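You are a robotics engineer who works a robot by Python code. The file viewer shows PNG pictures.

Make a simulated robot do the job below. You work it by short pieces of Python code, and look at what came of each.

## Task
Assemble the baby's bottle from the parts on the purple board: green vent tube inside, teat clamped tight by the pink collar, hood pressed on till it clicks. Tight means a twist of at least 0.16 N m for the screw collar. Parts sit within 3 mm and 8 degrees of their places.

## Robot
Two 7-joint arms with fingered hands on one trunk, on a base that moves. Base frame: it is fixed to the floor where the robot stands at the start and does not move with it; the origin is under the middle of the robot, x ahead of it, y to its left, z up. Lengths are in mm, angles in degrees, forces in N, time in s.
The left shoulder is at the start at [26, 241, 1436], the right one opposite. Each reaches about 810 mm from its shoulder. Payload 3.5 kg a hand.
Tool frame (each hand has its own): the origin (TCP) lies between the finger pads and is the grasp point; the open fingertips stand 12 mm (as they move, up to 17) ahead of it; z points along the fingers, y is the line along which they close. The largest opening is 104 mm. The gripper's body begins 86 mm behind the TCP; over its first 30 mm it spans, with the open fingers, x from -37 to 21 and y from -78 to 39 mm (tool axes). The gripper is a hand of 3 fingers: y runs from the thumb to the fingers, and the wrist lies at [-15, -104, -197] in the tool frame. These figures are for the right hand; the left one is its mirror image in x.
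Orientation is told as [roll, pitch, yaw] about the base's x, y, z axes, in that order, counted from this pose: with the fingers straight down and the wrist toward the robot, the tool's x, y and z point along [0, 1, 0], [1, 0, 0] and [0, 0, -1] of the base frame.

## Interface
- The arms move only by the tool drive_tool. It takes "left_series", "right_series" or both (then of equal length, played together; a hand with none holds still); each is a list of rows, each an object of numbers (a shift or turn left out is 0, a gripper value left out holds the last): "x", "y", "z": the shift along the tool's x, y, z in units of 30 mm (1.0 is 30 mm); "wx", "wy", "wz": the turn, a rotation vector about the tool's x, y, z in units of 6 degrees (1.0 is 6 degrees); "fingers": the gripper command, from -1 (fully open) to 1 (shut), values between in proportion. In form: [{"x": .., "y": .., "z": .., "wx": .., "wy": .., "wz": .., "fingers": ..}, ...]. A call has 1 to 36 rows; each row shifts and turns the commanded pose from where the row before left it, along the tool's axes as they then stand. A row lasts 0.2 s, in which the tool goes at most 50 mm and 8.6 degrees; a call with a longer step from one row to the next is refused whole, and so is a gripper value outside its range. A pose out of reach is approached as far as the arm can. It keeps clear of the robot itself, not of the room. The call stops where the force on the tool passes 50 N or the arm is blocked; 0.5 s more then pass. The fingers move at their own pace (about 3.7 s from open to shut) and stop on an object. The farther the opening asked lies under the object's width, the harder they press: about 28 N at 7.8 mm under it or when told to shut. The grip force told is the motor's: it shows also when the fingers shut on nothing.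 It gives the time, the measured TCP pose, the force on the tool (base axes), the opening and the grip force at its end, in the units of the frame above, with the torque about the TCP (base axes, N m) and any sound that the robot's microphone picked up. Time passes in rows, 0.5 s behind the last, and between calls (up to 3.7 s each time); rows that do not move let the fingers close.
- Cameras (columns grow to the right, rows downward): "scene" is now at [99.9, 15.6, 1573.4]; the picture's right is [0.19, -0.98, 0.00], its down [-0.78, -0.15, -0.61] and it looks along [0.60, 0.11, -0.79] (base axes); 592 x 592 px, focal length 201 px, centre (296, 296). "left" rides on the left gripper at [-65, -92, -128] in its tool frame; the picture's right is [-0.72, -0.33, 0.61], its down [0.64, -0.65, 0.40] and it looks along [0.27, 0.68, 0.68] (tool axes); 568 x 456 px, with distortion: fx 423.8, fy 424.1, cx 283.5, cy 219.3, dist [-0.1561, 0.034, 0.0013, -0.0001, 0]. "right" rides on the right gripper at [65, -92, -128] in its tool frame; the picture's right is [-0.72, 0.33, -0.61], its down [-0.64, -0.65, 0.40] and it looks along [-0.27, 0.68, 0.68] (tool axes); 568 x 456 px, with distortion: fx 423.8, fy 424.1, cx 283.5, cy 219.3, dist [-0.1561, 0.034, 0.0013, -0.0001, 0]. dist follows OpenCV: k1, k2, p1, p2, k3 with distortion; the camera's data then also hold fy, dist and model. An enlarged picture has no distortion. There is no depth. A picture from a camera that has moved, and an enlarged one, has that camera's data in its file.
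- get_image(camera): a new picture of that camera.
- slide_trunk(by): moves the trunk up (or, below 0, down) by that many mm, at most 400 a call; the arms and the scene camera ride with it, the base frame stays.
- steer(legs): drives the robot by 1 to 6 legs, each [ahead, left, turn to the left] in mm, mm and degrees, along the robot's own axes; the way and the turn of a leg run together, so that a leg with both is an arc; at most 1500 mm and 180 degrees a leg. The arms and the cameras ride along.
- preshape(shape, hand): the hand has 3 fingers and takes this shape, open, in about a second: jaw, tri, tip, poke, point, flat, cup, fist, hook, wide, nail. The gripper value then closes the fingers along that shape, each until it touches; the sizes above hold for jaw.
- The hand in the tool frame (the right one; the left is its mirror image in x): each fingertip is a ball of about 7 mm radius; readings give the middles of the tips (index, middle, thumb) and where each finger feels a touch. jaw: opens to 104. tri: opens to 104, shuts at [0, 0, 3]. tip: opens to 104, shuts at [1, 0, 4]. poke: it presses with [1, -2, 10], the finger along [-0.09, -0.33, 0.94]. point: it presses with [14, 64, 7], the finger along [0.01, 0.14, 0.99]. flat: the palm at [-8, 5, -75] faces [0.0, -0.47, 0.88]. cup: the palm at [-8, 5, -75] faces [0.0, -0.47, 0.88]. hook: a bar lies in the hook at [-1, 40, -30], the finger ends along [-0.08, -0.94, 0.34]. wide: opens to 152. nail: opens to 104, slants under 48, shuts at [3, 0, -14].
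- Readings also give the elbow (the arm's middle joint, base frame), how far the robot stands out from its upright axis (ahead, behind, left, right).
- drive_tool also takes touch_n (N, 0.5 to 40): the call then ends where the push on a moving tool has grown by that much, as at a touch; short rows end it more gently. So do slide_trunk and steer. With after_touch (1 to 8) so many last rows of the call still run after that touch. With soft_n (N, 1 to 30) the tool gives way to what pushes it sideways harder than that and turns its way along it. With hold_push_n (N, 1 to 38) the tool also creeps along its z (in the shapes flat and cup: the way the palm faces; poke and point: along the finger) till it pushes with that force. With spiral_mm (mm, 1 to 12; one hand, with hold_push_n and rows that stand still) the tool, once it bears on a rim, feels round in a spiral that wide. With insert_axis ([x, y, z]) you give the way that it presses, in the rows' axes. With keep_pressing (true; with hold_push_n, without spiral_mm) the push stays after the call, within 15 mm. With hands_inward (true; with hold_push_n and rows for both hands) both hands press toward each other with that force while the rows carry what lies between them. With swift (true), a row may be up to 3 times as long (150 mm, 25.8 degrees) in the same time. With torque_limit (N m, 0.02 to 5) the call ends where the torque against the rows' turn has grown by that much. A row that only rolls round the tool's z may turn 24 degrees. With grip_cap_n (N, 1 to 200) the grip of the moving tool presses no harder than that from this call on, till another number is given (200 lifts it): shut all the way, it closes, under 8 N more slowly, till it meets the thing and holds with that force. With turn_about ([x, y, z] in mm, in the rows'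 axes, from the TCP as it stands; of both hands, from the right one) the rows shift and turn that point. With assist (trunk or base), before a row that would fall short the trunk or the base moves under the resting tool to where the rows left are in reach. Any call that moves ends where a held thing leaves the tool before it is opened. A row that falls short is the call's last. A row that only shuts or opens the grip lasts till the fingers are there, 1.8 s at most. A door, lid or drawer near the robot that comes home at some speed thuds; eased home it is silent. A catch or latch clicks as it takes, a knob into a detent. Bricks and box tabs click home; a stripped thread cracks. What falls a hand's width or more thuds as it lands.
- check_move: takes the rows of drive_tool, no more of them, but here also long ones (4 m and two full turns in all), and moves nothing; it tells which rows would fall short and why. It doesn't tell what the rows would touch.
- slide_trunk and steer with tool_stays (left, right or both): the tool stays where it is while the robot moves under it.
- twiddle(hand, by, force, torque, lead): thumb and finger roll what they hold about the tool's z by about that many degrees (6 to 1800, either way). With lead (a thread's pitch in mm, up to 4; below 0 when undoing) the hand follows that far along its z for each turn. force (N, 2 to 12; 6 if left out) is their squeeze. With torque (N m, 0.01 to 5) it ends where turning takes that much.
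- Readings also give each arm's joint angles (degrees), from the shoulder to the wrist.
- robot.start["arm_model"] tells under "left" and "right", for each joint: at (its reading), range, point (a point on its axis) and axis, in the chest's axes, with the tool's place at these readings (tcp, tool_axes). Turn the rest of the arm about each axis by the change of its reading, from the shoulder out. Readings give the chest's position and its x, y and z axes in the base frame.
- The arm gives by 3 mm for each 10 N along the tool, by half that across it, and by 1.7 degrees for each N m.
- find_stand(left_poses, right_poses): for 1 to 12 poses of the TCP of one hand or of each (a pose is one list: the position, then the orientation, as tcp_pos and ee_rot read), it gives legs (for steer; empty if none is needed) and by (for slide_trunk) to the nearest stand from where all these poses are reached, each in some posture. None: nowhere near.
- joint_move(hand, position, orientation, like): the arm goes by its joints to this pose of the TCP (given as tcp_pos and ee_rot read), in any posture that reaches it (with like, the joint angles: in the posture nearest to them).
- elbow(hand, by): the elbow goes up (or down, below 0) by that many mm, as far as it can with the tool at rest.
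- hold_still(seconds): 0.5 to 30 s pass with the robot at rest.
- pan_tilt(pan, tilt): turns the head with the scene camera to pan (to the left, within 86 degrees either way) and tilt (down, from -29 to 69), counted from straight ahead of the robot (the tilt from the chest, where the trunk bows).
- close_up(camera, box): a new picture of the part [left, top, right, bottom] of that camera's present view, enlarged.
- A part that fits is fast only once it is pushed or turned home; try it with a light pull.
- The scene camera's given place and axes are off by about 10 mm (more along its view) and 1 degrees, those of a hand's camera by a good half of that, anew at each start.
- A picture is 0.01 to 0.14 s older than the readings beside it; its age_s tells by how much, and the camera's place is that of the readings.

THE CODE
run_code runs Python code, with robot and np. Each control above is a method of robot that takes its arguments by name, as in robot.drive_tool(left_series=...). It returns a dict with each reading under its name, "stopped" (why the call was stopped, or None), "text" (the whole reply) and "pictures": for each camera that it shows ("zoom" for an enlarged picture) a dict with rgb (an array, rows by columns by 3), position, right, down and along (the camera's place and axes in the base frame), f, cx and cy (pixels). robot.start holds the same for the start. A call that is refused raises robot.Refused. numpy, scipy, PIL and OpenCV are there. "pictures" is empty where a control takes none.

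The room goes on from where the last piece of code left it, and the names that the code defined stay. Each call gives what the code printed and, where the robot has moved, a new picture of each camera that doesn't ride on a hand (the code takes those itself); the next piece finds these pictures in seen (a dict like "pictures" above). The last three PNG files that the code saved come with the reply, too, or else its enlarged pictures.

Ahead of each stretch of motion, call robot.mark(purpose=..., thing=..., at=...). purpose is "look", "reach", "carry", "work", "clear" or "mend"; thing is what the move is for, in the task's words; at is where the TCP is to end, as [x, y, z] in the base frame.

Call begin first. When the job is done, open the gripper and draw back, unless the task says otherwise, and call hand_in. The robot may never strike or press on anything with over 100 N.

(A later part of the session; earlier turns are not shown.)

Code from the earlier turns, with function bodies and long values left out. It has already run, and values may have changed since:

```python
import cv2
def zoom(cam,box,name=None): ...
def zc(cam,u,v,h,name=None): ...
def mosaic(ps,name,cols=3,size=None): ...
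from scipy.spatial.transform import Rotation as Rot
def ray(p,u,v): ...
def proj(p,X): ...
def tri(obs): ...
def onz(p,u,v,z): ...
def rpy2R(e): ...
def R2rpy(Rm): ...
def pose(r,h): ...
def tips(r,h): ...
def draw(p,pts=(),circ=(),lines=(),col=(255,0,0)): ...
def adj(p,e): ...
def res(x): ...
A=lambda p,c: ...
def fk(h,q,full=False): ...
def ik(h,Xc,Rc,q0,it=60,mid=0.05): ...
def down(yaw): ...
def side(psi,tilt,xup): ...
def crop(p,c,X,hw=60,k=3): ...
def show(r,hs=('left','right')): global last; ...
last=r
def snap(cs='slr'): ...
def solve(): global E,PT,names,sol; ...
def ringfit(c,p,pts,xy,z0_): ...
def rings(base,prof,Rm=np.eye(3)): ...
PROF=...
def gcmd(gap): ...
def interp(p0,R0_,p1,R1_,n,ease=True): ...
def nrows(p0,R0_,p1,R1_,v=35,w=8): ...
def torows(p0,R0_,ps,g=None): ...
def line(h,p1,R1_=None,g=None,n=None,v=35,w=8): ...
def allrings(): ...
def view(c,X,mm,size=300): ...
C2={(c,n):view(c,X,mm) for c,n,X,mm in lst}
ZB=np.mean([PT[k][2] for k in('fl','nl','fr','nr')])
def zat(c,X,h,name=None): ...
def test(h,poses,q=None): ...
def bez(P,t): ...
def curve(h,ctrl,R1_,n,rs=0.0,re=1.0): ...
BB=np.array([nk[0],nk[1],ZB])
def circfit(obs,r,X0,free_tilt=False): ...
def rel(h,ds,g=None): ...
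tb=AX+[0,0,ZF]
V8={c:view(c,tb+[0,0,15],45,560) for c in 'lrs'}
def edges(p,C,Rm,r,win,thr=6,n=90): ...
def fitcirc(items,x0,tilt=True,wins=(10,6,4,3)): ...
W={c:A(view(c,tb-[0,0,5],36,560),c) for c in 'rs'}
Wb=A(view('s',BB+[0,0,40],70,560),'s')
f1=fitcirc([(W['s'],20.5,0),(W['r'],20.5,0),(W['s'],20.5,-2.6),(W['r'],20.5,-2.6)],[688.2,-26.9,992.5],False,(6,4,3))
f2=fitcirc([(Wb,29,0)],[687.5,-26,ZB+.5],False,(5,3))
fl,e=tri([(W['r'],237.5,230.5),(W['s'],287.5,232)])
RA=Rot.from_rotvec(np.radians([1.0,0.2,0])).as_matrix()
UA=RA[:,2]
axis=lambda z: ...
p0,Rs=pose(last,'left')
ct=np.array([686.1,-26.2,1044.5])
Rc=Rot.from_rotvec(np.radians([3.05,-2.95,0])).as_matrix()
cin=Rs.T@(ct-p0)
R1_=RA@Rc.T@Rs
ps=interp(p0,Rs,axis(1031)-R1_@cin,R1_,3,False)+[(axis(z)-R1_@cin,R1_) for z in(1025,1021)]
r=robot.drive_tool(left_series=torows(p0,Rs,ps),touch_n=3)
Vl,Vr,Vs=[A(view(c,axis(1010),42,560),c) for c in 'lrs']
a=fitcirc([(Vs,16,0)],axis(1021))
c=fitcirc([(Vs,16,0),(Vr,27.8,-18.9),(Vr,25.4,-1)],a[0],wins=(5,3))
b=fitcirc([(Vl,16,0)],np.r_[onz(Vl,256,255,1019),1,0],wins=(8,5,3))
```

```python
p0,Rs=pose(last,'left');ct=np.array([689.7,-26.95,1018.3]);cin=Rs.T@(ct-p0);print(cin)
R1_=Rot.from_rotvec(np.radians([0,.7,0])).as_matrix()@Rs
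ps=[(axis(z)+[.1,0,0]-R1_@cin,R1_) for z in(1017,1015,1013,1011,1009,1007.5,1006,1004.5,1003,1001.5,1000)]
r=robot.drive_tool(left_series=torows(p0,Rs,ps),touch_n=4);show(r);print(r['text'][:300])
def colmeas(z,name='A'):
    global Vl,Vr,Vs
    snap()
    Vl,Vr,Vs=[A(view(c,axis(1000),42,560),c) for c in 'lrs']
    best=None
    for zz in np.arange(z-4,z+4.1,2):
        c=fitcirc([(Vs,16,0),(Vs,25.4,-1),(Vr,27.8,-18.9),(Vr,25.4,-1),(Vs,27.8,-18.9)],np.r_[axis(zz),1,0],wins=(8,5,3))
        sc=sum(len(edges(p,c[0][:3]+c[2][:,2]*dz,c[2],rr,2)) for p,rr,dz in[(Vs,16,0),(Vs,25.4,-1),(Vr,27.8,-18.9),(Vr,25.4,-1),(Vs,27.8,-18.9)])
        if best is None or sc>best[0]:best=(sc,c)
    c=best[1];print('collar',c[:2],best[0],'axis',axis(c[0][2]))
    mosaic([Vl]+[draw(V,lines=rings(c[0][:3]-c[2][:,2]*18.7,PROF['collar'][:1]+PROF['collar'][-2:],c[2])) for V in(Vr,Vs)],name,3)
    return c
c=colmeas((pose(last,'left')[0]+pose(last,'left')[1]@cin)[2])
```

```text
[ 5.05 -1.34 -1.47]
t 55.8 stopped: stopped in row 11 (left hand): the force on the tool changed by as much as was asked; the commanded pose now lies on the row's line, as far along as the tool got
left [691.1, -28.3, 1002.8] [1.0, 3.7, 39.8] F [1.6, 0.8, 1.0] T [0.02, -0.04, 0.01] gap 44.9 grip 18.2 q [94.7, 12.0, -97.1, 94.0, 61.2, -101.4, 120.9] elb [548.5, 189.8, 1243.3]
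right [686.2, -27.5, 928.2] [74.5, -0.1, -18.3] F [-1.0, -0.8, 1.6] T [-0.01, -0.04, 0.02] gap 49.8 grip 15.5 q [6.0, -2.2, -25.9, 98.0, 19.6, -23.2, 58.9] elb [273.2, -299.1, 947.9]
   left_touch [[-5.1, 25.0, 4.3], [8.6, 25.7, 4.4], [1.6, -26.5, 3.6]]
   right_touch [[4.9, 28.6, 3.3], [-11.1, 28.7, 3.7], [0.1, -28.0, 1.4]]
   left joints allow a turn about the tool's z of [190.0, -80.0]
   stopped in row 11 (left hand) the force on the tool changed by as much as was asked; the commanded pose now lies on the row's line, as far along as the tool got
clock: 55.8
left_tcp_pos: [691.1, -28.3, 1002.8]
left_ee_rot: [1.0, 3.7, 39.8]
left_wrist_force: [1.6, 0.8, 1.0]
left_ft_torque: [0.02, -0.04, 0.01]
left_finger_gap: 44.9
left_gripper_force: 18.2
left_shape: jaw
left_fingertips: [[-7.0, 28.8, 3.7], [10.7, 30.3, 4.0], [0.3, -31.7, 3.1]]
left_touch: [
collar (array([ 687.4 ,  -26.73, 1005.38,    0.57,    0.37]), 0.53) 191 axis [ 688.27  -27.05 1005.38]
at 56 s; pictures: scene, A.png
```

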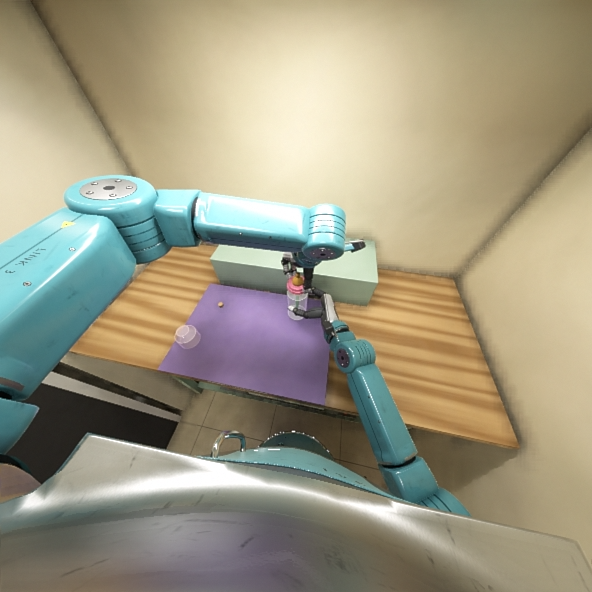

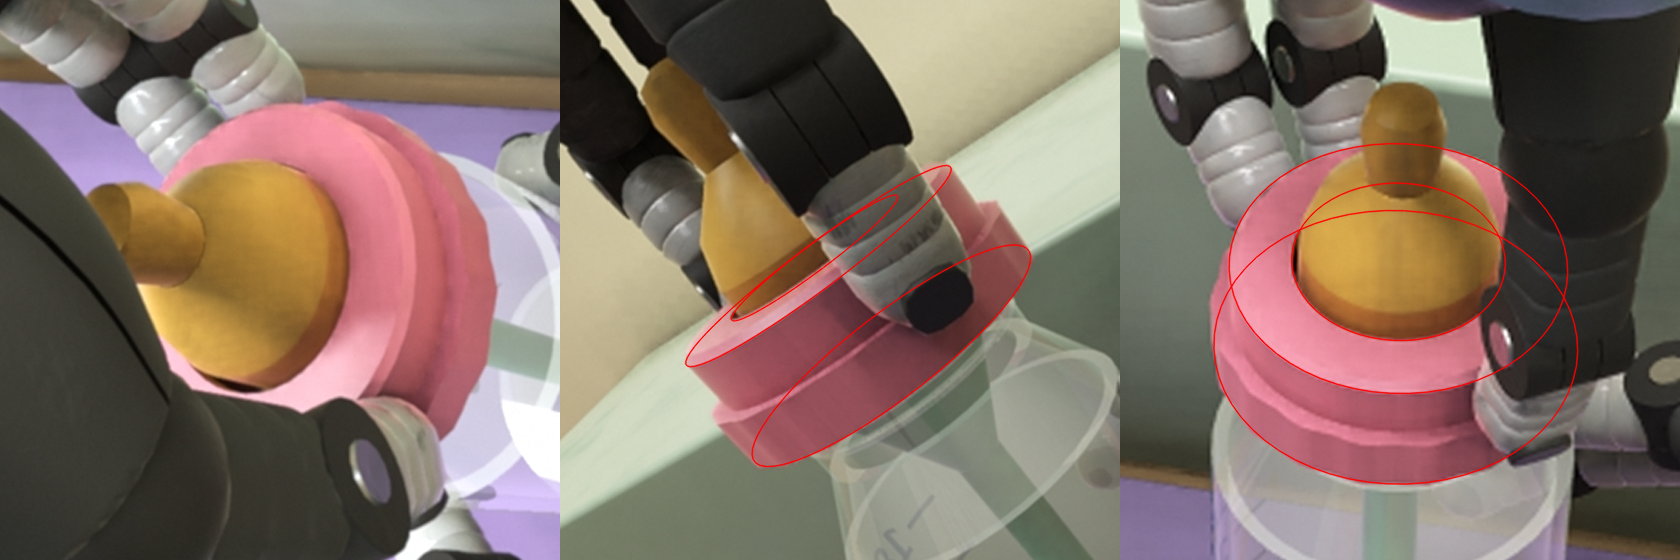

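```python
def screw(deg,step,lim,push=4,ease=True,**kw):
    p0,Rs=pose(last,'left');u=Rs.T@(-UA)
    n=int(np.ceil(abs(deg)/step));w=np.ones(n)
    if ease and n>4:w=np.r_[.5,w[1:],.5]
    w=w/w.sum()*deg/6
    rows=[dict(wx=float(u[0]*a),wy=float(u[1]*a),wz=float(u[2]*a)) for a in w]
    if push:kw.update(hold_push_n=push)
    if lim:kw.update(torque_limit=lim)
    r=robot.drive_tool(left_series=rows,turn_about=[float(x) for x in cin],**kw);show(r);return r
p0,Rs=pose(last,'left');print(Rs.T@(c[0][:3]-p0))
cin=np.array([4.2,-1.3,-2.3])
robot.mark(purpose='work',thing='pink collar',at=[float(x) for x in axis(1000)])
r=screw(170,7.5,0.16)
c=colmeas(1003.5)
```

```text
[ 3.62 -2.   -2.4 ]
t 61.1 stopped: None
left [684.2, -27.4, 999.6] [-0.5, 4.1, -130.3] F [-2.1, -0.3, 5.1] T [-0.01, 0.05, 0.01] gap 44.9 grip 17.8 q [86.7, 16.4, -82.8, 63.1, 113.1, -87.4, -84.3] elb [542.8, 211.2, 1208.6]
right [686.7, -27.4, 928.1] [74.6, -0.1, -18.3] F [1.7, 0.2, -0.6] T [-0.04, -0.01, -0.01] gap 49.8 grip 15.8 q [6.0, -2.4, -25.8, 97.9, 19.6, -23.2, 58.9] elb [275.5, -295.6, 948.9]
   left_touch [[-3.9, 24.5, 3.9], [8.4, 26.4, 4.4], [-0.1, -28.2, 4.1]]
   right_touch [[5.3, 28.8, 2.8], [-10.6, 29.1, 3.3], [0.7, -28.7, 2.0]]
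   left joints allow a turn about the tool's z of [90.0, -240.0]
collar (array([ 687.36,  -26.03, 1003.69,    0.07,   -0.13]), 0.51) 173 axis [ 688.26  -27.02 1003.69]
at 61 s; pictures: scene, A.png
```

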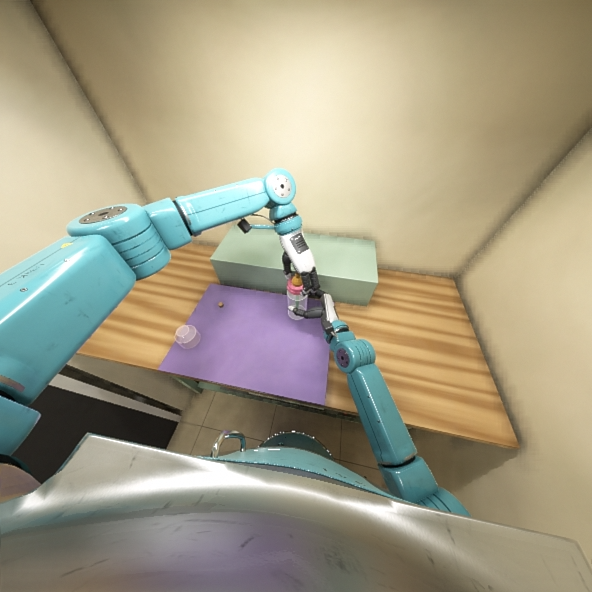

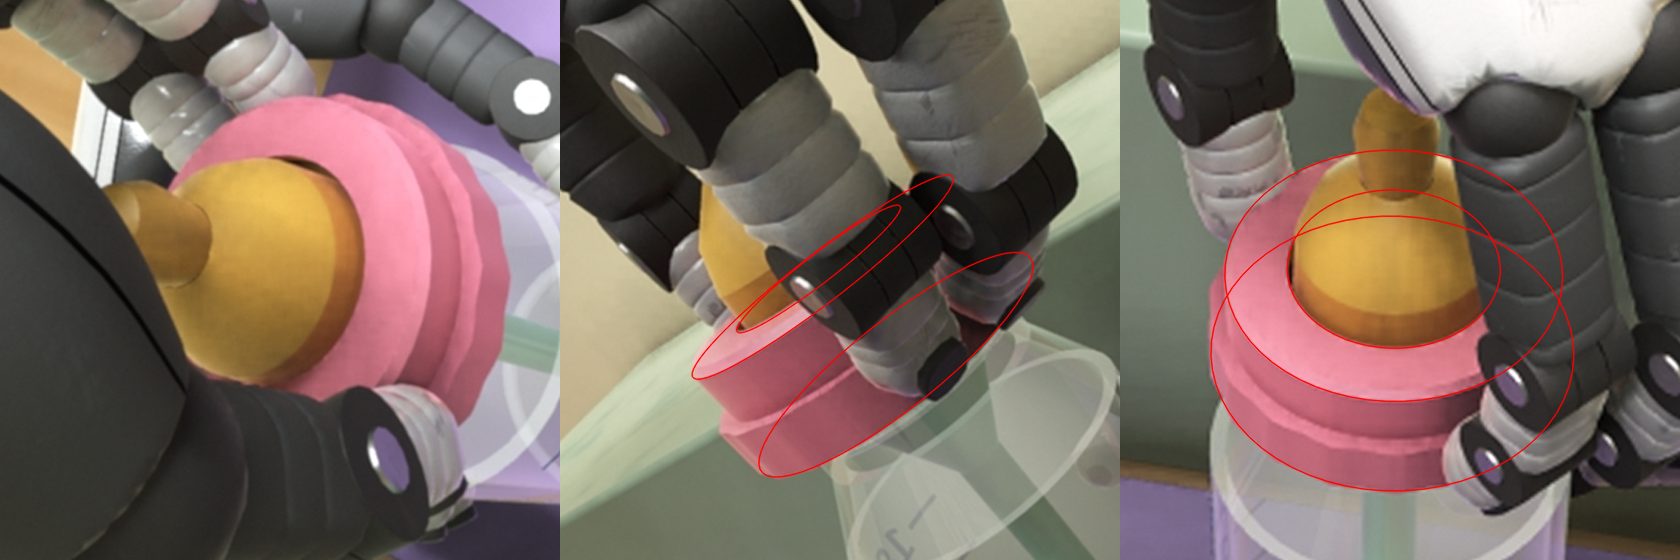

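```python
UA=Rot.from_rotvec(np.radians([0.3,0,0])).as_matrix()[:,2];fl=np.array([687.7,-26.35,996.4])
def rewind(yaw1,ztop,go=True):
    global cin
    p0,Rs=pose(last,'left');y0=last['left_ee_rot'][2]
    top=p0+Rs@cin
    est=np.array([*(0.5*top[:2]+0.5*axis(ztop)[:2]),ztop])
    cnew=np.array([2.6,-1.0,-9.3])
    pt=est-down(yaw1)@cnew
    d=(y0-yaw1);n=int(np.ceil(abs(d)/17));w=np.r_[.5,np.ones(n-1),.5];w=w/w.sum()*d/6
    rows=[{'fingers':gcmd(74)}]+torows(p0,Rs,[(pt,down(y0))])+[dict(wz=float(a)) for a in w]
    ck=robot.check_move(left_series=rows)['text'];print(ck,pt)
    if go and ck.startswith('every row'):
        r=robot.drive_tool(left_series=rows);show(r);cin=cnew
rewind(70,1003.7)
c=colmeas(1003.5);p0,Rs=pose(last,'left');print(Rs.T@(c[0][:3]-p0))
```

```text
every row is in reach
left fingertips at the last pose, as now bent (base frame): [[705.0, 1.0, 990.0], [690.0, 6.0, 990.0], [680.0, -56.0, 990.0]] [690.71 -27.78 994.4 ]
t 66.0 stopped: None
left [691.4, -24.2, 994.4] [0.2, -0.4, 70.3] F [-0.3, 0.1, 0.1] T [-0.02, 0.03, 0.05] gap 74.3 grip 0.1 q [96.4, 2.0, -102.6, 79.0, 73.0, -109.5, 145.7] elb [550.9, 140.6, 1247.8]
right [686.6, -27.4, 928.1] [74.6, -0.2, -18.2] F [0.1, 0.4, 0.8] T [-0.04, -0.04, -0.04] gap 49.8 grip 16.2 q [6.0, -2.4, -25.8, 98.2, 19.6, -23.4, 58.9] elb [272.7, -298.3, 948.4]
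   right_touch [[7.3, 28.8, 3.3], [-11.5, 29.0, 4.2], [-0.1, -28.5, 2.0]]
   left joints allow a turn about the tool's z of [120.0, -50.0]
collar (array([ 687.62,  -26.22, 1003.7 ,    0.23,    0.52]), 0.46) 233 axis [ 687.7   -26.39 1003.7 ]
[ 2.91 -3.11 -9.31]
at 66 s; pictures: scene, A.png
```

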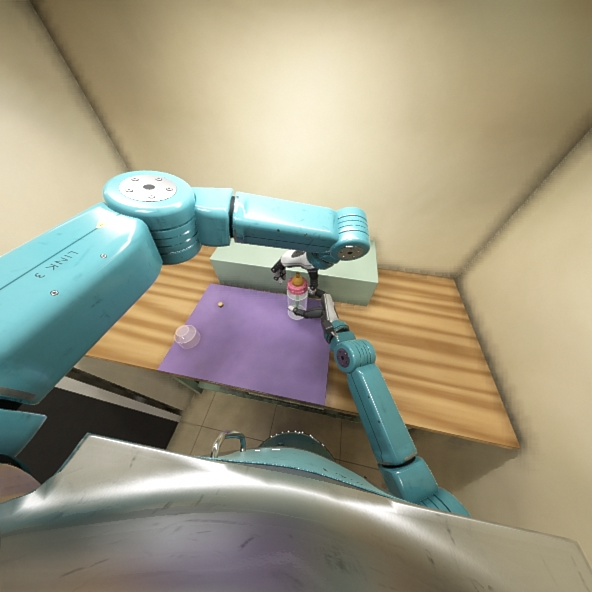

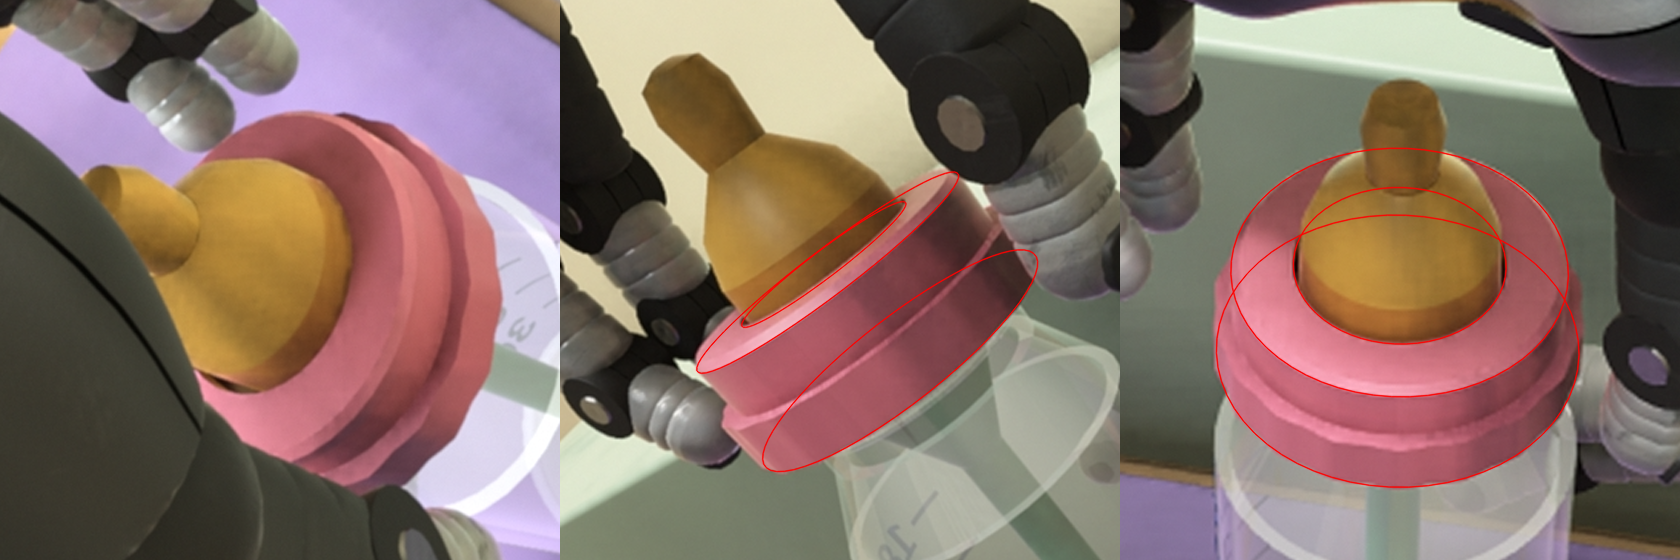

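```python
r=robot.drive_tool(left_series=[{'y':-1.5/30},{'fingers':1}],grip_cap_n=14);show(r)
cin=np.array([2.7,-1.2,-9.3])
if r['left_gripper_force']>8 and np.linalg.norm(r['left_wrist_force'])<8:
    r=screw(228,7.5,0.15,push=3)
c=colmeas(1001.5);p0,Rs=pose(last,'left');print(Rs.T@(c[0][:3]-p0))
```

```text
t 68.1 stopped: None
left [689.9, -26.2, 992.9] [0.3, -0.5, 70.0] F [0.0, -0.1, -0.3] T [0.0, 0.01, -0.01] gap 47.5 grip 13.8 q [97.9, 1.4, -105.0, 78.9, 75.2, -107.5, 146.2] elb [552.6, 135.1, 1254.9]
right [686.5, -26.6, 928.1] [74.6, -0.2, -18.2] F [-0.2, -1.1, 0.5] T [-0.01, -0.02, 0.02] gap 49.8 grip 15.6 q [6.0, -2.2, -25.9, 97.9, 19.7, -23.2, 58.9] elb [273.9, -298.4, 952.3]
   left_touch [[-4.7, 25.4, 3.7], [10.1, 25.2, 4.5], [-0.1, -29.8, 2.9]]
   right_touch [[6.0, 29.7, 2.7], [-10.6, 28.9, 4.1], [0.0, -28.0, 1.8]]
   left joints allow a turn about the tool's z of [120.0, -50.0]
t 74.9 stopped: None
left [683.6, -24.7, 990.6] [0.5, -0.3, -158.1] F [0.5, -0.4, 2.1] T [0.02, -0.03, 0.01] gap 47.4 grip 13.7 q [89.1, 3.3, -90.9, 39.8, 119.4, -103.2, -119.0] elb [551.3, 147.4, 1216.6]
right [686.6, -26.3, 928.0] [74.5, -0.1, -18.3] F [0.7, 0.6, 0.5] T [-0.03, 0.0, -0.06] gap 49.8 grip 16.0 q [5.9, -2.4, -25.8, 97.8, 19.6, -23.1, 58.9] elb [274.6, -296.5, 948.3]
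   left_touch [[-5.1, 24.9, 3.6], [9.8, 25.0, 4.0], [0.2, -29.5, 3.0]]
   right_touch [[7.1, 28.5, 3.9], [-10.9, 29.0, 4.5], [-0.1, -27.6, 2.2]]
   left joints allow a turn about the tool's z of [50.0, -270.0]
collar (array([ 686.58,  -25.91, 1001.83,    0.27,    0.28]), 0.51) 126 axis [ 687.7   -26.38 1001.83]
[  2.34  -2.25 -11.22]
at 75 s; pictures: scene, A.png
```

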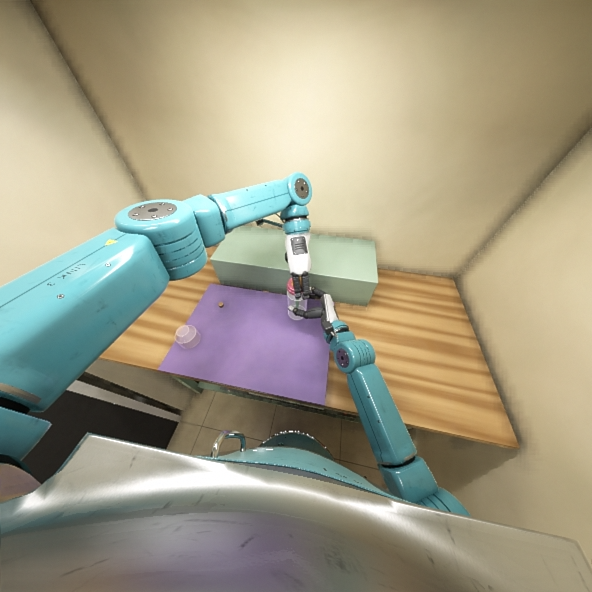

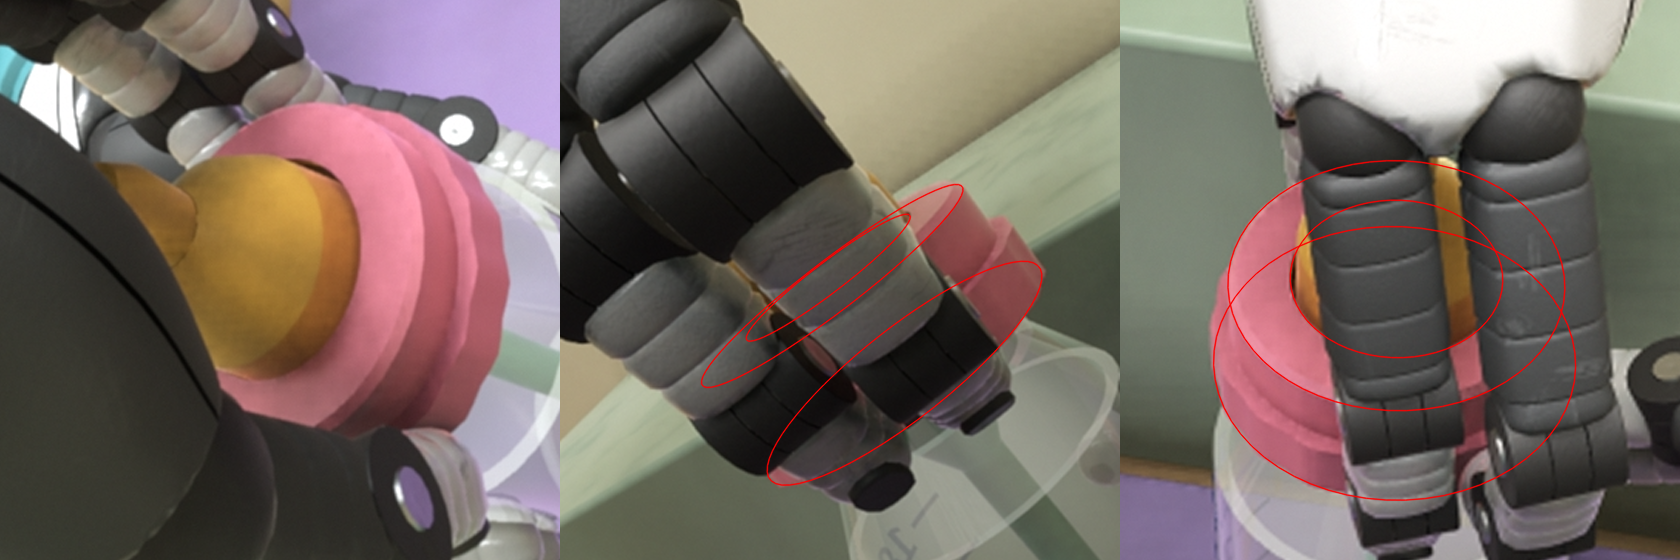

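```python
fl=np.array([687.3,-26.1,996.4])
rewind(70,1001.8)
c=colmeas(1001.8);p0,Rs=pose(last,'left');print(Rs.T@(c[0][:3]-p0))
ims=[]
for cam in 'lr':
    V=A(C2[cam,'col'],cam);g=fitcirc([(V,16,0)],onz(V,*( (139,166) if cam=='l' else (158,143)),881),False,(8,4,3))
    ims.append(cv2.resize(draw(V,lines=rings(g[0][:3],[(16,0),(16,-3)])),None,fx=2,fy=2))
mosaic(ims,'B',2)
```

```text
every row is in reach
left fingertips at the last pose, as now bent (base frame): [[706.0, 0.0, 987.0], [690.0, 5.0, 987.0], [678.0, -59.0, 987.0]] [689.3  -26.35 992.5 ]
t 79.6 stopped: None
left [689.6, -26.5, 990.7] [0.1, -0.3, 70.4] F [0.9, 0.0, -0.2] T [0.01, 0.04, 0.0] gap 75.1 grip 0.2 q [97.2, 1.4, -104.6, 78.4, 74.7, -107.7, 146.2] elb [552.9, 135.3, 1252.9]
right [686.6, -26.3, 928.0] [74.7, 0.0, -18.3] F [0.0, 0.1, -0.3] T [0.0, -0.01, -0.03] gap 49.4 grip 15.8 q [6.0, -2.3, -25.9, 97.7, 19.7, -23.0, 58.9] elb [273.8, -298.0, 951.0]
   right_touch [[6.4, 29.2, 2.5], [-10.9, 29.2, 4.9], [0.2, -27.6, 2.9]]
   left joints allow a turn about the tool's z of [120.0, -50.0]
collar (array([ 686.76,  -26.49, 1002.05,    0.58,   -0.58]), 0.47) 233 axis [ 687.3   -26.13 1002.05]
[  2.7   -0.89 -11.35]
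at 80 s; pictures: scene, A.png, B.png
```

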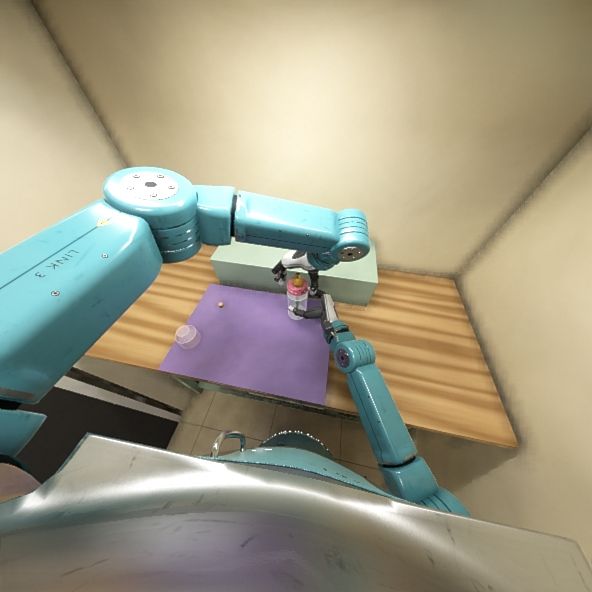

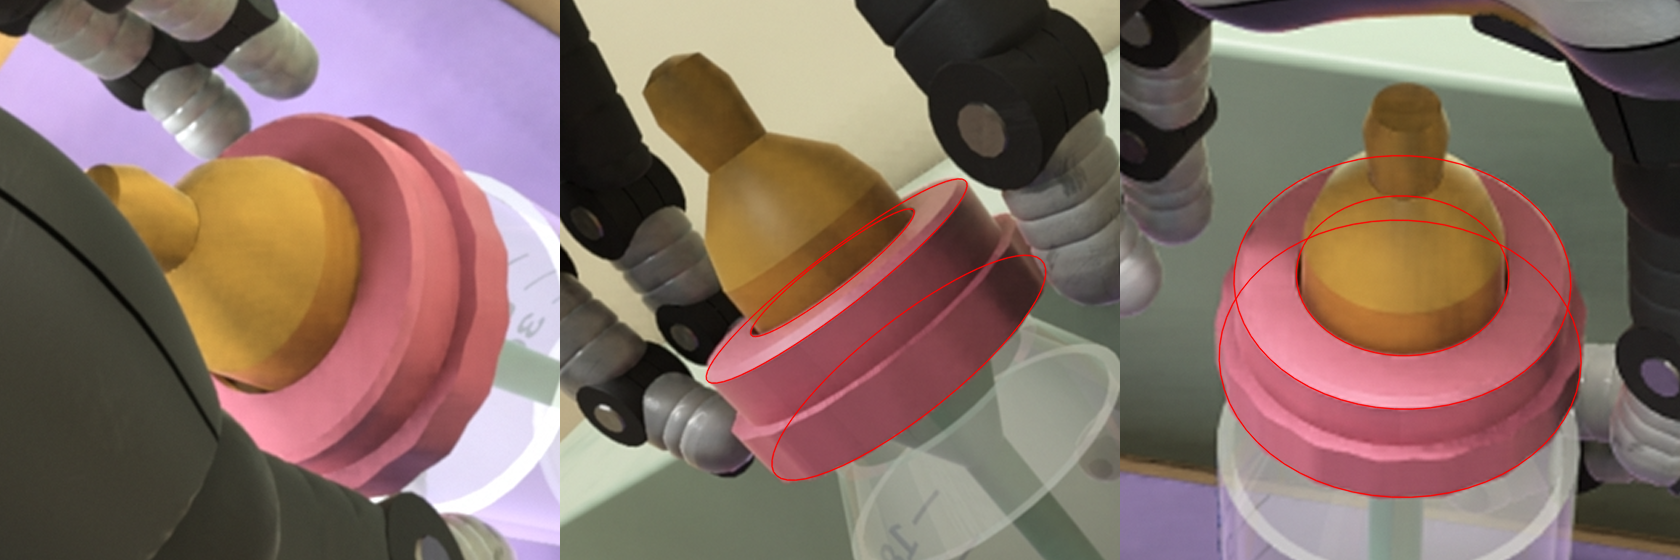

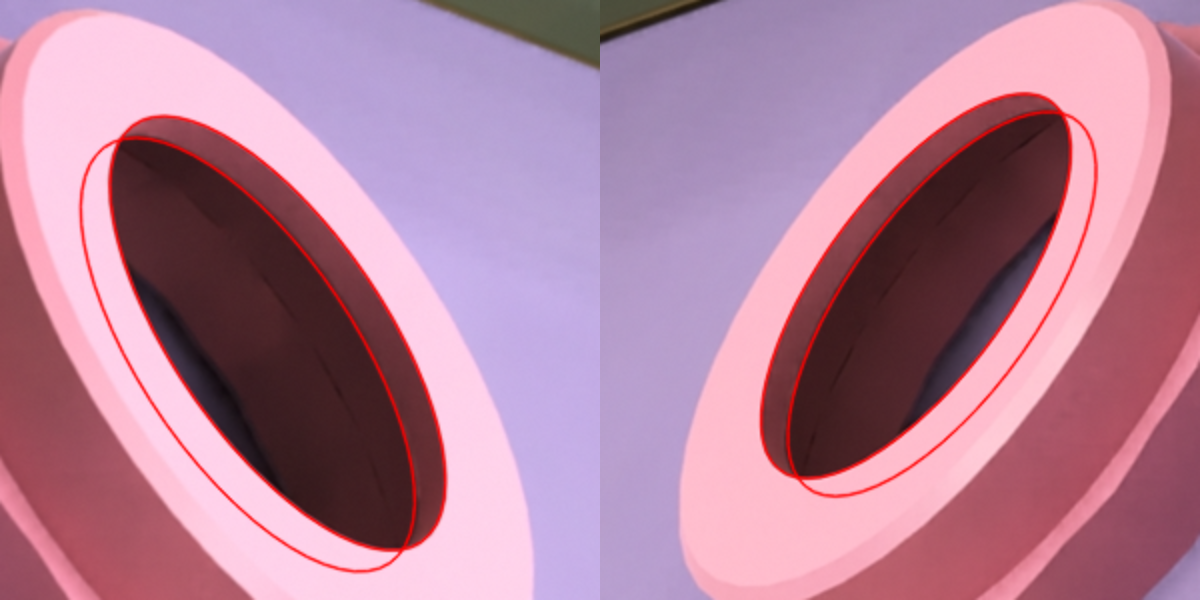

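```python
def screw2(steps,lim,push=3,**kw):
    p0,Rs=pose(last,'left');u=Rs.T@(-UA)
    rows=[dict(wx=float(u[0]*a/6),wy=float(u[1]*a/6),wz=float(u[2]*a/6)) for a in steps]
    if push:kw.update(hold_push_n=push)
    if lim:kw.update(torque_limit=lim)
    r=robot.drive_tool(left_series=rows,turn_about=[float(x) for x in cin],**kw);show(r);return r
r=robot.drive_tool(left_series=[{'z':-1/30},{'fingers':1}],grip_cap_n=14);show(r)
cin=np.array([2.5,-1.3,-9.5])
steps=[4]+[8]*18+list(np.linspace(7,2.5,17));print(sum(steps))
if r['left_gripper_force']>8 and np.linalg.norm(r['left_wrist_force'])<8:
    r=screw2(steps,0.14)
c=colmeas(1000);p0,Rs=pose(last,'left');print(Rs.T@(c[0][:3]-p0))
```

```text
t 82.2 stopped: None
left [691.5, -26.8, 991.8] [0.2, -0.5, 70.3] F [-0.4, 0.3, -0.7] T [0.01, -0.02, 0.07] gap 47.5 grip 14.7 q [97.2, 1.4, -104.6, 78.3, 74.4, -107.7, 146.0] elb [552.9, 135.3, 1252.9]
right [686.6, -26.4, 927.9] [74.8, -0.1, -18.3] F [-0.5, 0.4, -0.2] T [-0.06, 0.0, -0.05] gap 49.9 grip 15.7 q [6.0, -2.3, -25.9, 97.8, 19.7, -23.0, 58.8] elb [273.8, -298.0, 951.0]
   left_touch [[-5.7, 25.3, 3.7], [9.8, 24.1, 4.7], [1.1, -30.2, 3.1]]
   right_touch [[4.8, 29.1, 2.6], [-11.1, 28.5, 5.2], [-0.1, -28.4, 2.2]]
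   left joints allow a turn about the tool's z of [120.0, -50.0]
228.75
t 86.5 stopped: stopped in row 20 (left hand): the torque grew by the amount asked; the commanded pose is now the measured one
left [686.5, -28.3, 990.3] [0.6, 0.2, -68.9] F [-0.8, 0.2, 1.4] T [0.02, 0.0, 0.06] gap 47.5 grip 14.0 q [101.7, 33.0, -110.3, 97.4, 98.3, -35.9, -8.9] elb [514.3, 297.6, 1269.1]
right [687.7, -27.4, 927.6] [74.8, -0.2, -18.8] F [1.4, 0.0, 0.4] T [0.01, 0.06, -0.04] gap 50.0 grip 16.2 q [5.7, -3.0, -25.5, 97.6, 18.9, -22.8, 58.7] elb [273.9, -295.0, 947.9]
   left_touch [[-5.6, 25.5, 4.1], [10.9, 26.0, 4.4], [2.3, -30.2, 2.8]]
   right_touch [[5.8, 29.1, 2.7], [-11.3, 28.4, 4.7], [1.3, -27.8, 2.1]]
   left joints allow a turn about the tool's z of [110.0, 0.0]
   stopped in row 20 (left hand) the torque grew by the amount asked; the commanded pose is now the measured one
collar (array([ 690.43,  -25.46, 1000.86,    0.28,    0.85]), 0.66) 192 axis [ 687.3   -26.12 1000.86]
[  4.8   -1.28 -10.5 ]
at 87 s; pictures: scene, A.png
```

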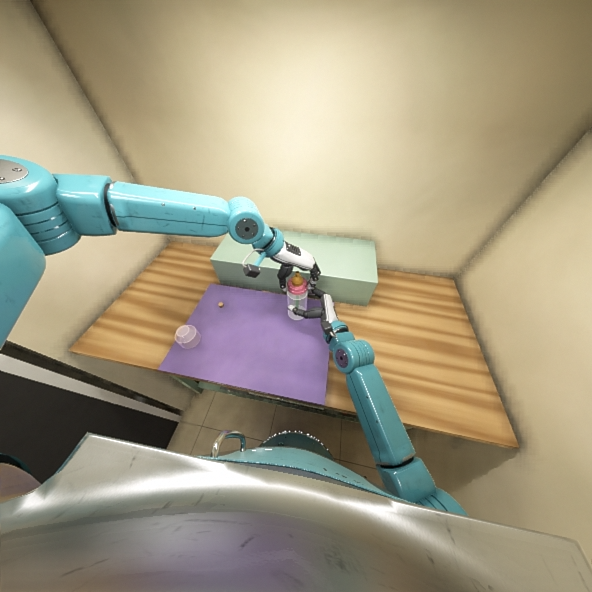

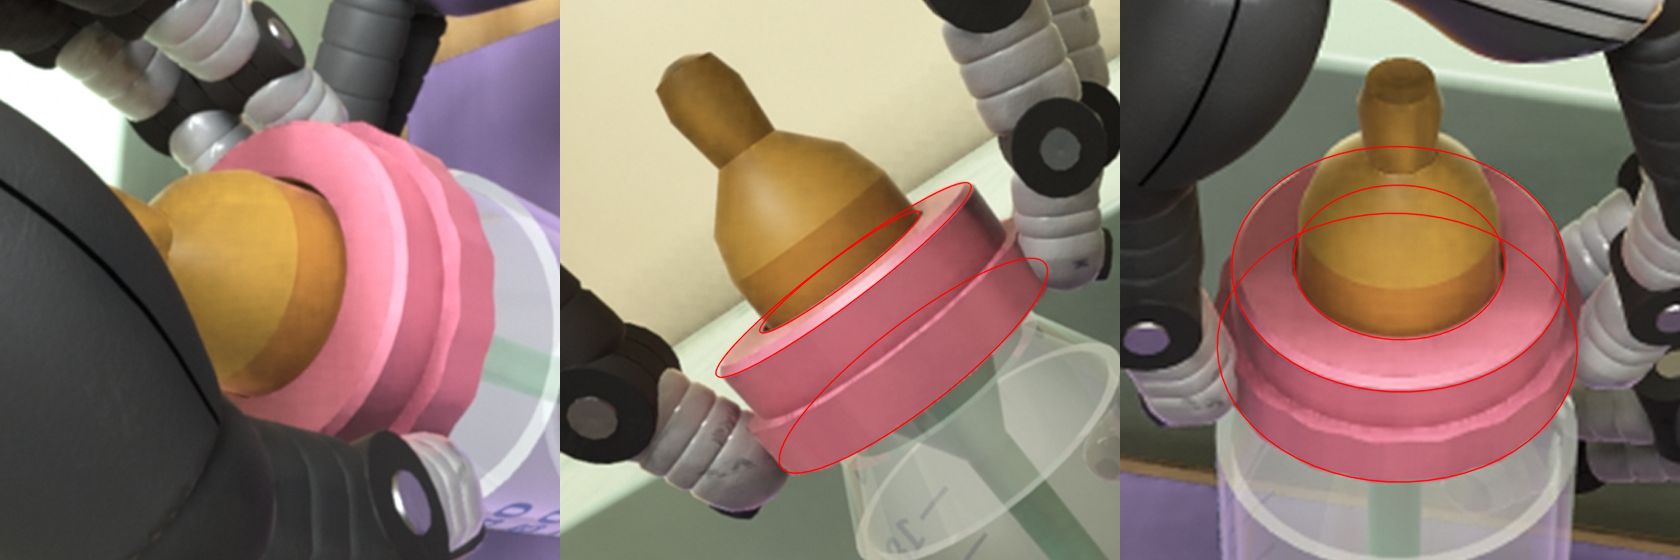

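```python
cin=np.array([3.0,-1.3,-9.8])
r=screw2([1,1.5,1.5,1],0.22,push=2)
print(r['left_fingertips'],r['right_fingertips'])
```

```text
t 88.4 stopped: stopped in row 4 (left hand): the torque grew by the amount asked; the commanded pose is now the measured one
left [686.4, -28.0, 990.2] [0.5, -0.1, -73.1] F [-0.3, -1.0, 1.0] T [0.0, 0.01, 0.24] gap 47.5 grip 14.0 q [99.7, 33.0, -107.7, 95.4, 102.5, -38.4, -17.4] elb [515.3, 299.1, 1260.9]
right [687.5, -26.9, 927.6] [74.6, -0.1, -19.4] F [-0.6, 0.8, 1.7] T [0.04, 0.01, -0.18] gap 50.1 grip 16.3 q [5.1, -3.9, -25.0, 97.8, 17.8, -22.9, 58.7] elb [270.3, -289.7, 950.3]
   left_touch [[-5.2, 24.7, 3.9], [8.8, 24.7, 4.0], [0.8, -31.3, 3.0]]
   right_touch [[6.3, 28.1, 3.4], [-10.7, 28.9, 2.6], [1.2, -29.3, 1.5]]
   left joints allow a turn about the tool's z of [110.0, -10.0]
   stopped in row 4 (left hand) the torque grew by the amount asked; the commanded pose is now the measured one
[[-6.1, 28.9, 3.9], [10.2, 29.7, 3.7], [-1.0, -34.9, 3.0]] [[5.5, 32.6, 4.2], [-10.6, 33.4, 4.0], [0.9, -32.7, 2.9]]
at 88 s; pictures: scene
```

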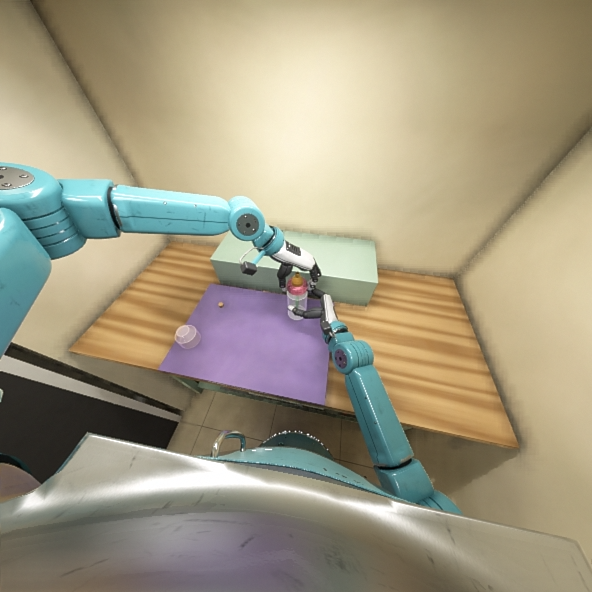

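```python
print(r['text'][-700:])
c=colmeas(1000.5)
ct=c[0][:3];print(ct)
Vo=A(V8['r'],'r');Vn=A(view('r',ct+[0,0,5],45,560),'r')
ims=[]
for V in(Vo,Vn):
    ims.append(cv2.resize(V['rgb'][60:480,80:500],None,fx=2,fy=2,interpolation=cv2.INTER_CUBIC))
mosaic(ims,'B',2)
```

```text
ngertips: [[5.5, 32.6, 4.2], [-10.6, 33.4, 4.0], [0.9, -32.7, 2.9]]
right_touch: [[6.3, 28.1, 3.4], [-10.7, 28.9, 2.6], [1.2, -29.3, 1.5]]
right_joint angles: [5.1, -3.9, -25.0, 97.8, 17.8, -22.9, 58.7]
right_elbow: [270.3, -289.7, 950.3]
left joints allow a turn about the tool's z of: [110.0, -10.0]
trunk travel left (down, up): [-346.0, 409.0]
robot x, y, heading: [190.7, -83.3, -0.4]
stands out: [547.0, 240.0, 453.0, 297.0]
chest position: [225.4, -83.1, 1251.7]
chest axes: [[0.9956, -0.0057, -0.0937], [0.0057, 1.0, -0.0001], [0.0937, -0.0005, 0.9956]]
head pan, tilt: [10.7, 52.2]
stopped in row 4 (left hand): the torque grew by the amount asked; the commanded pose is now the measured one
collar (array([ 688.26,  -25.29, 1001.82,    0.32,    0.87]), 0.54) 224 axis [ 687.3   -26.13 1001.82]
[ 688.26  -25.29 1001.82]
at 88 s; pictures: A.png, B.png
```

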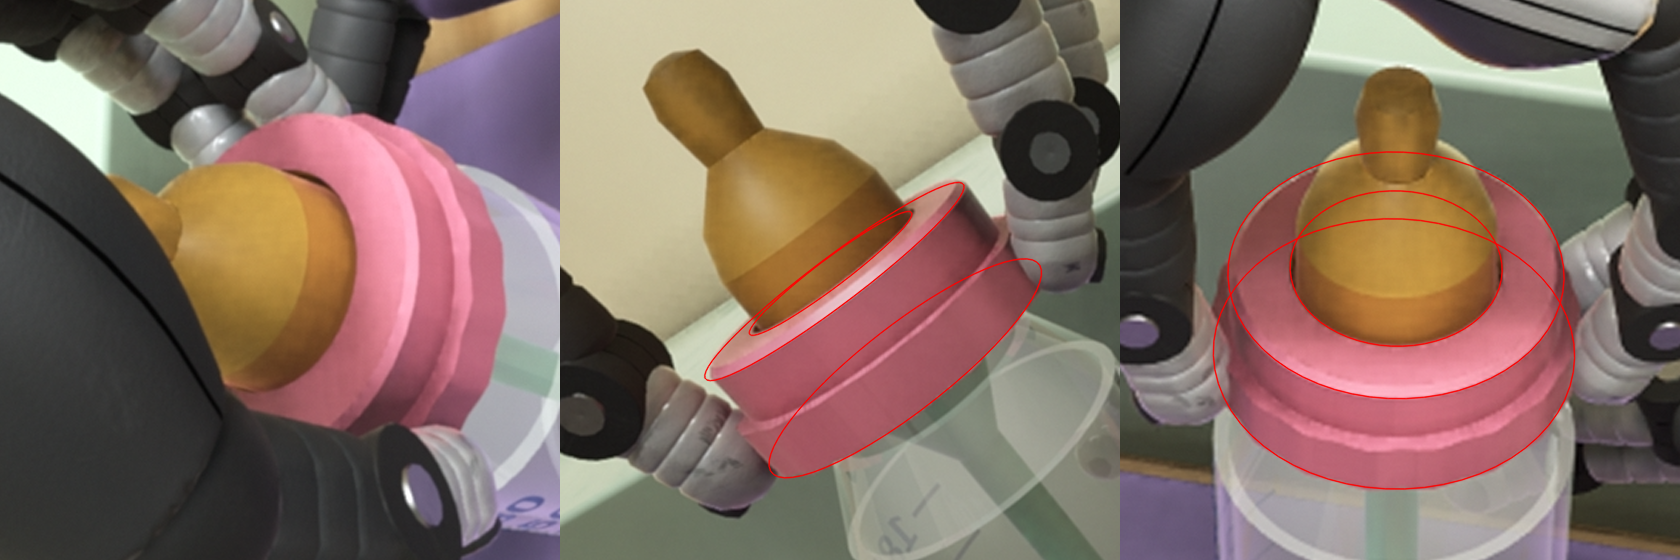

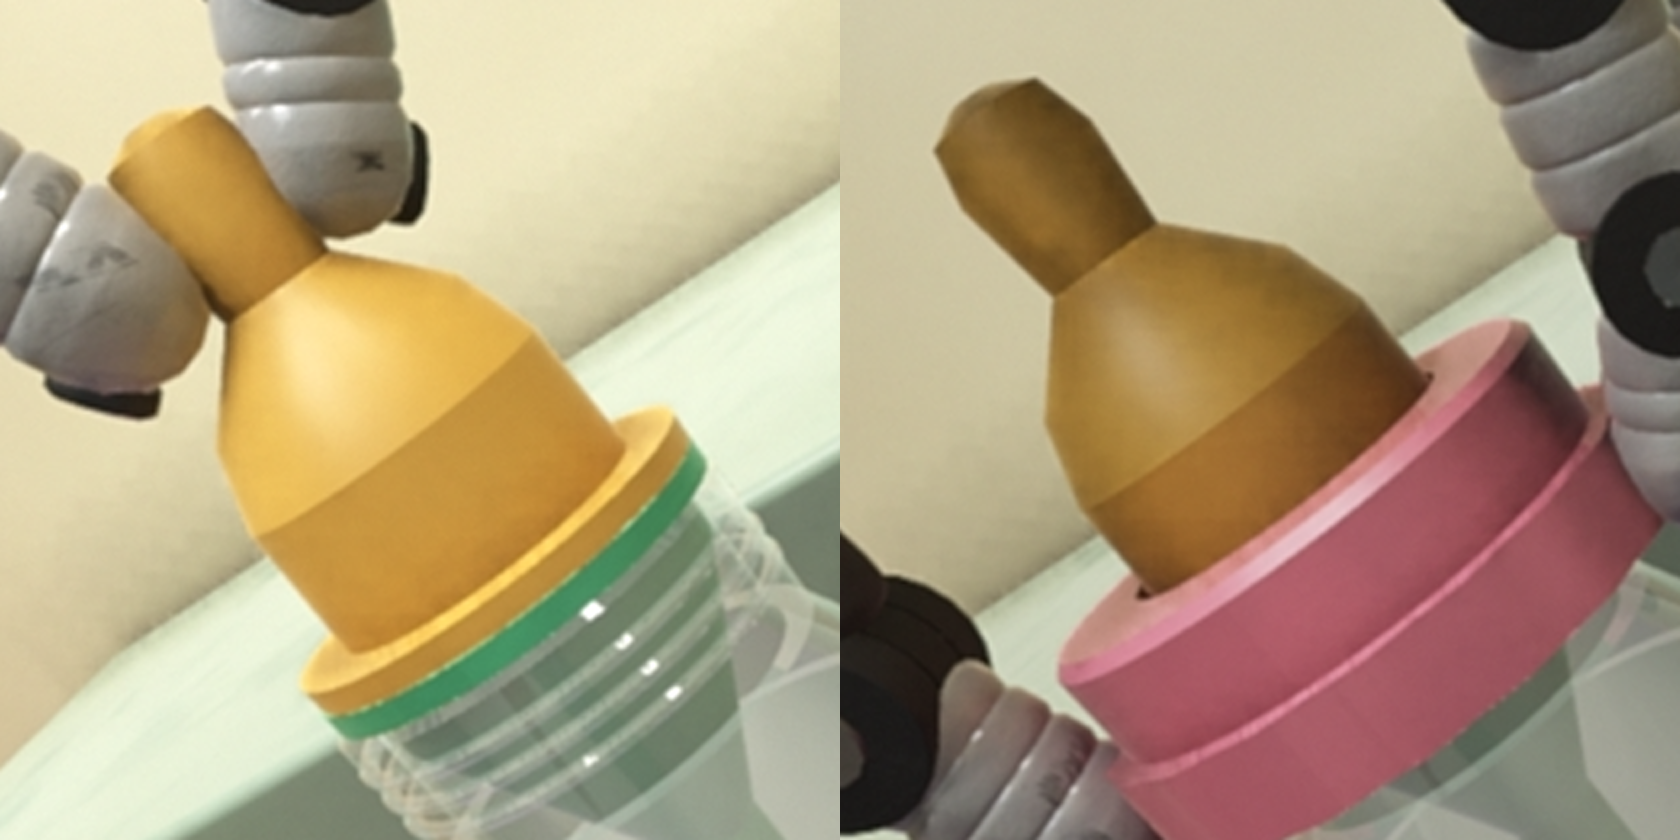

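```python
r=robot.hold_still(seconds=0.5);show(r)
```

```text
t 88.9 stopped: None
left [686.6, -28.1, 990.2] [0.5, -0.1, -73.1] F [-0.8, 0.5, 1.0] T [-0.01, 0.02, 0.25] gap 47.5 grip 13.9 q [99.7, 33.0, -107.6, 95.4, 102.6, -38.4, -17.5] elb [515.3, 299.1, 1260.9]
right [687.6, -27.0, 927.6] [74.6, -0.1, -19.4] F [-0.7, 0.7, 0.6] T [-0.01, 0.06, -0.22] gap 50.1 grip 16.0 q [5.1, -3.9, -25.0, 97.8, 17.9, -23.0, 58.7] elb [270.5, -292.2, 948.1]
   left_mean force [0.0, -0.38, 0.42]
   left_touch [[-4.8, 24.9, 4.7], [9.3, 25.2, 4.5], [0.9, -31.8, 2.4]]
   right_mean force [0.2, 1.4, 0.57]
   right_touch [[6.4, 27.3, 3.0], [-10.7, 29.1, 3.6], [0.4, -28.9, 2.0]]
at 89 s; pictures: scene
```

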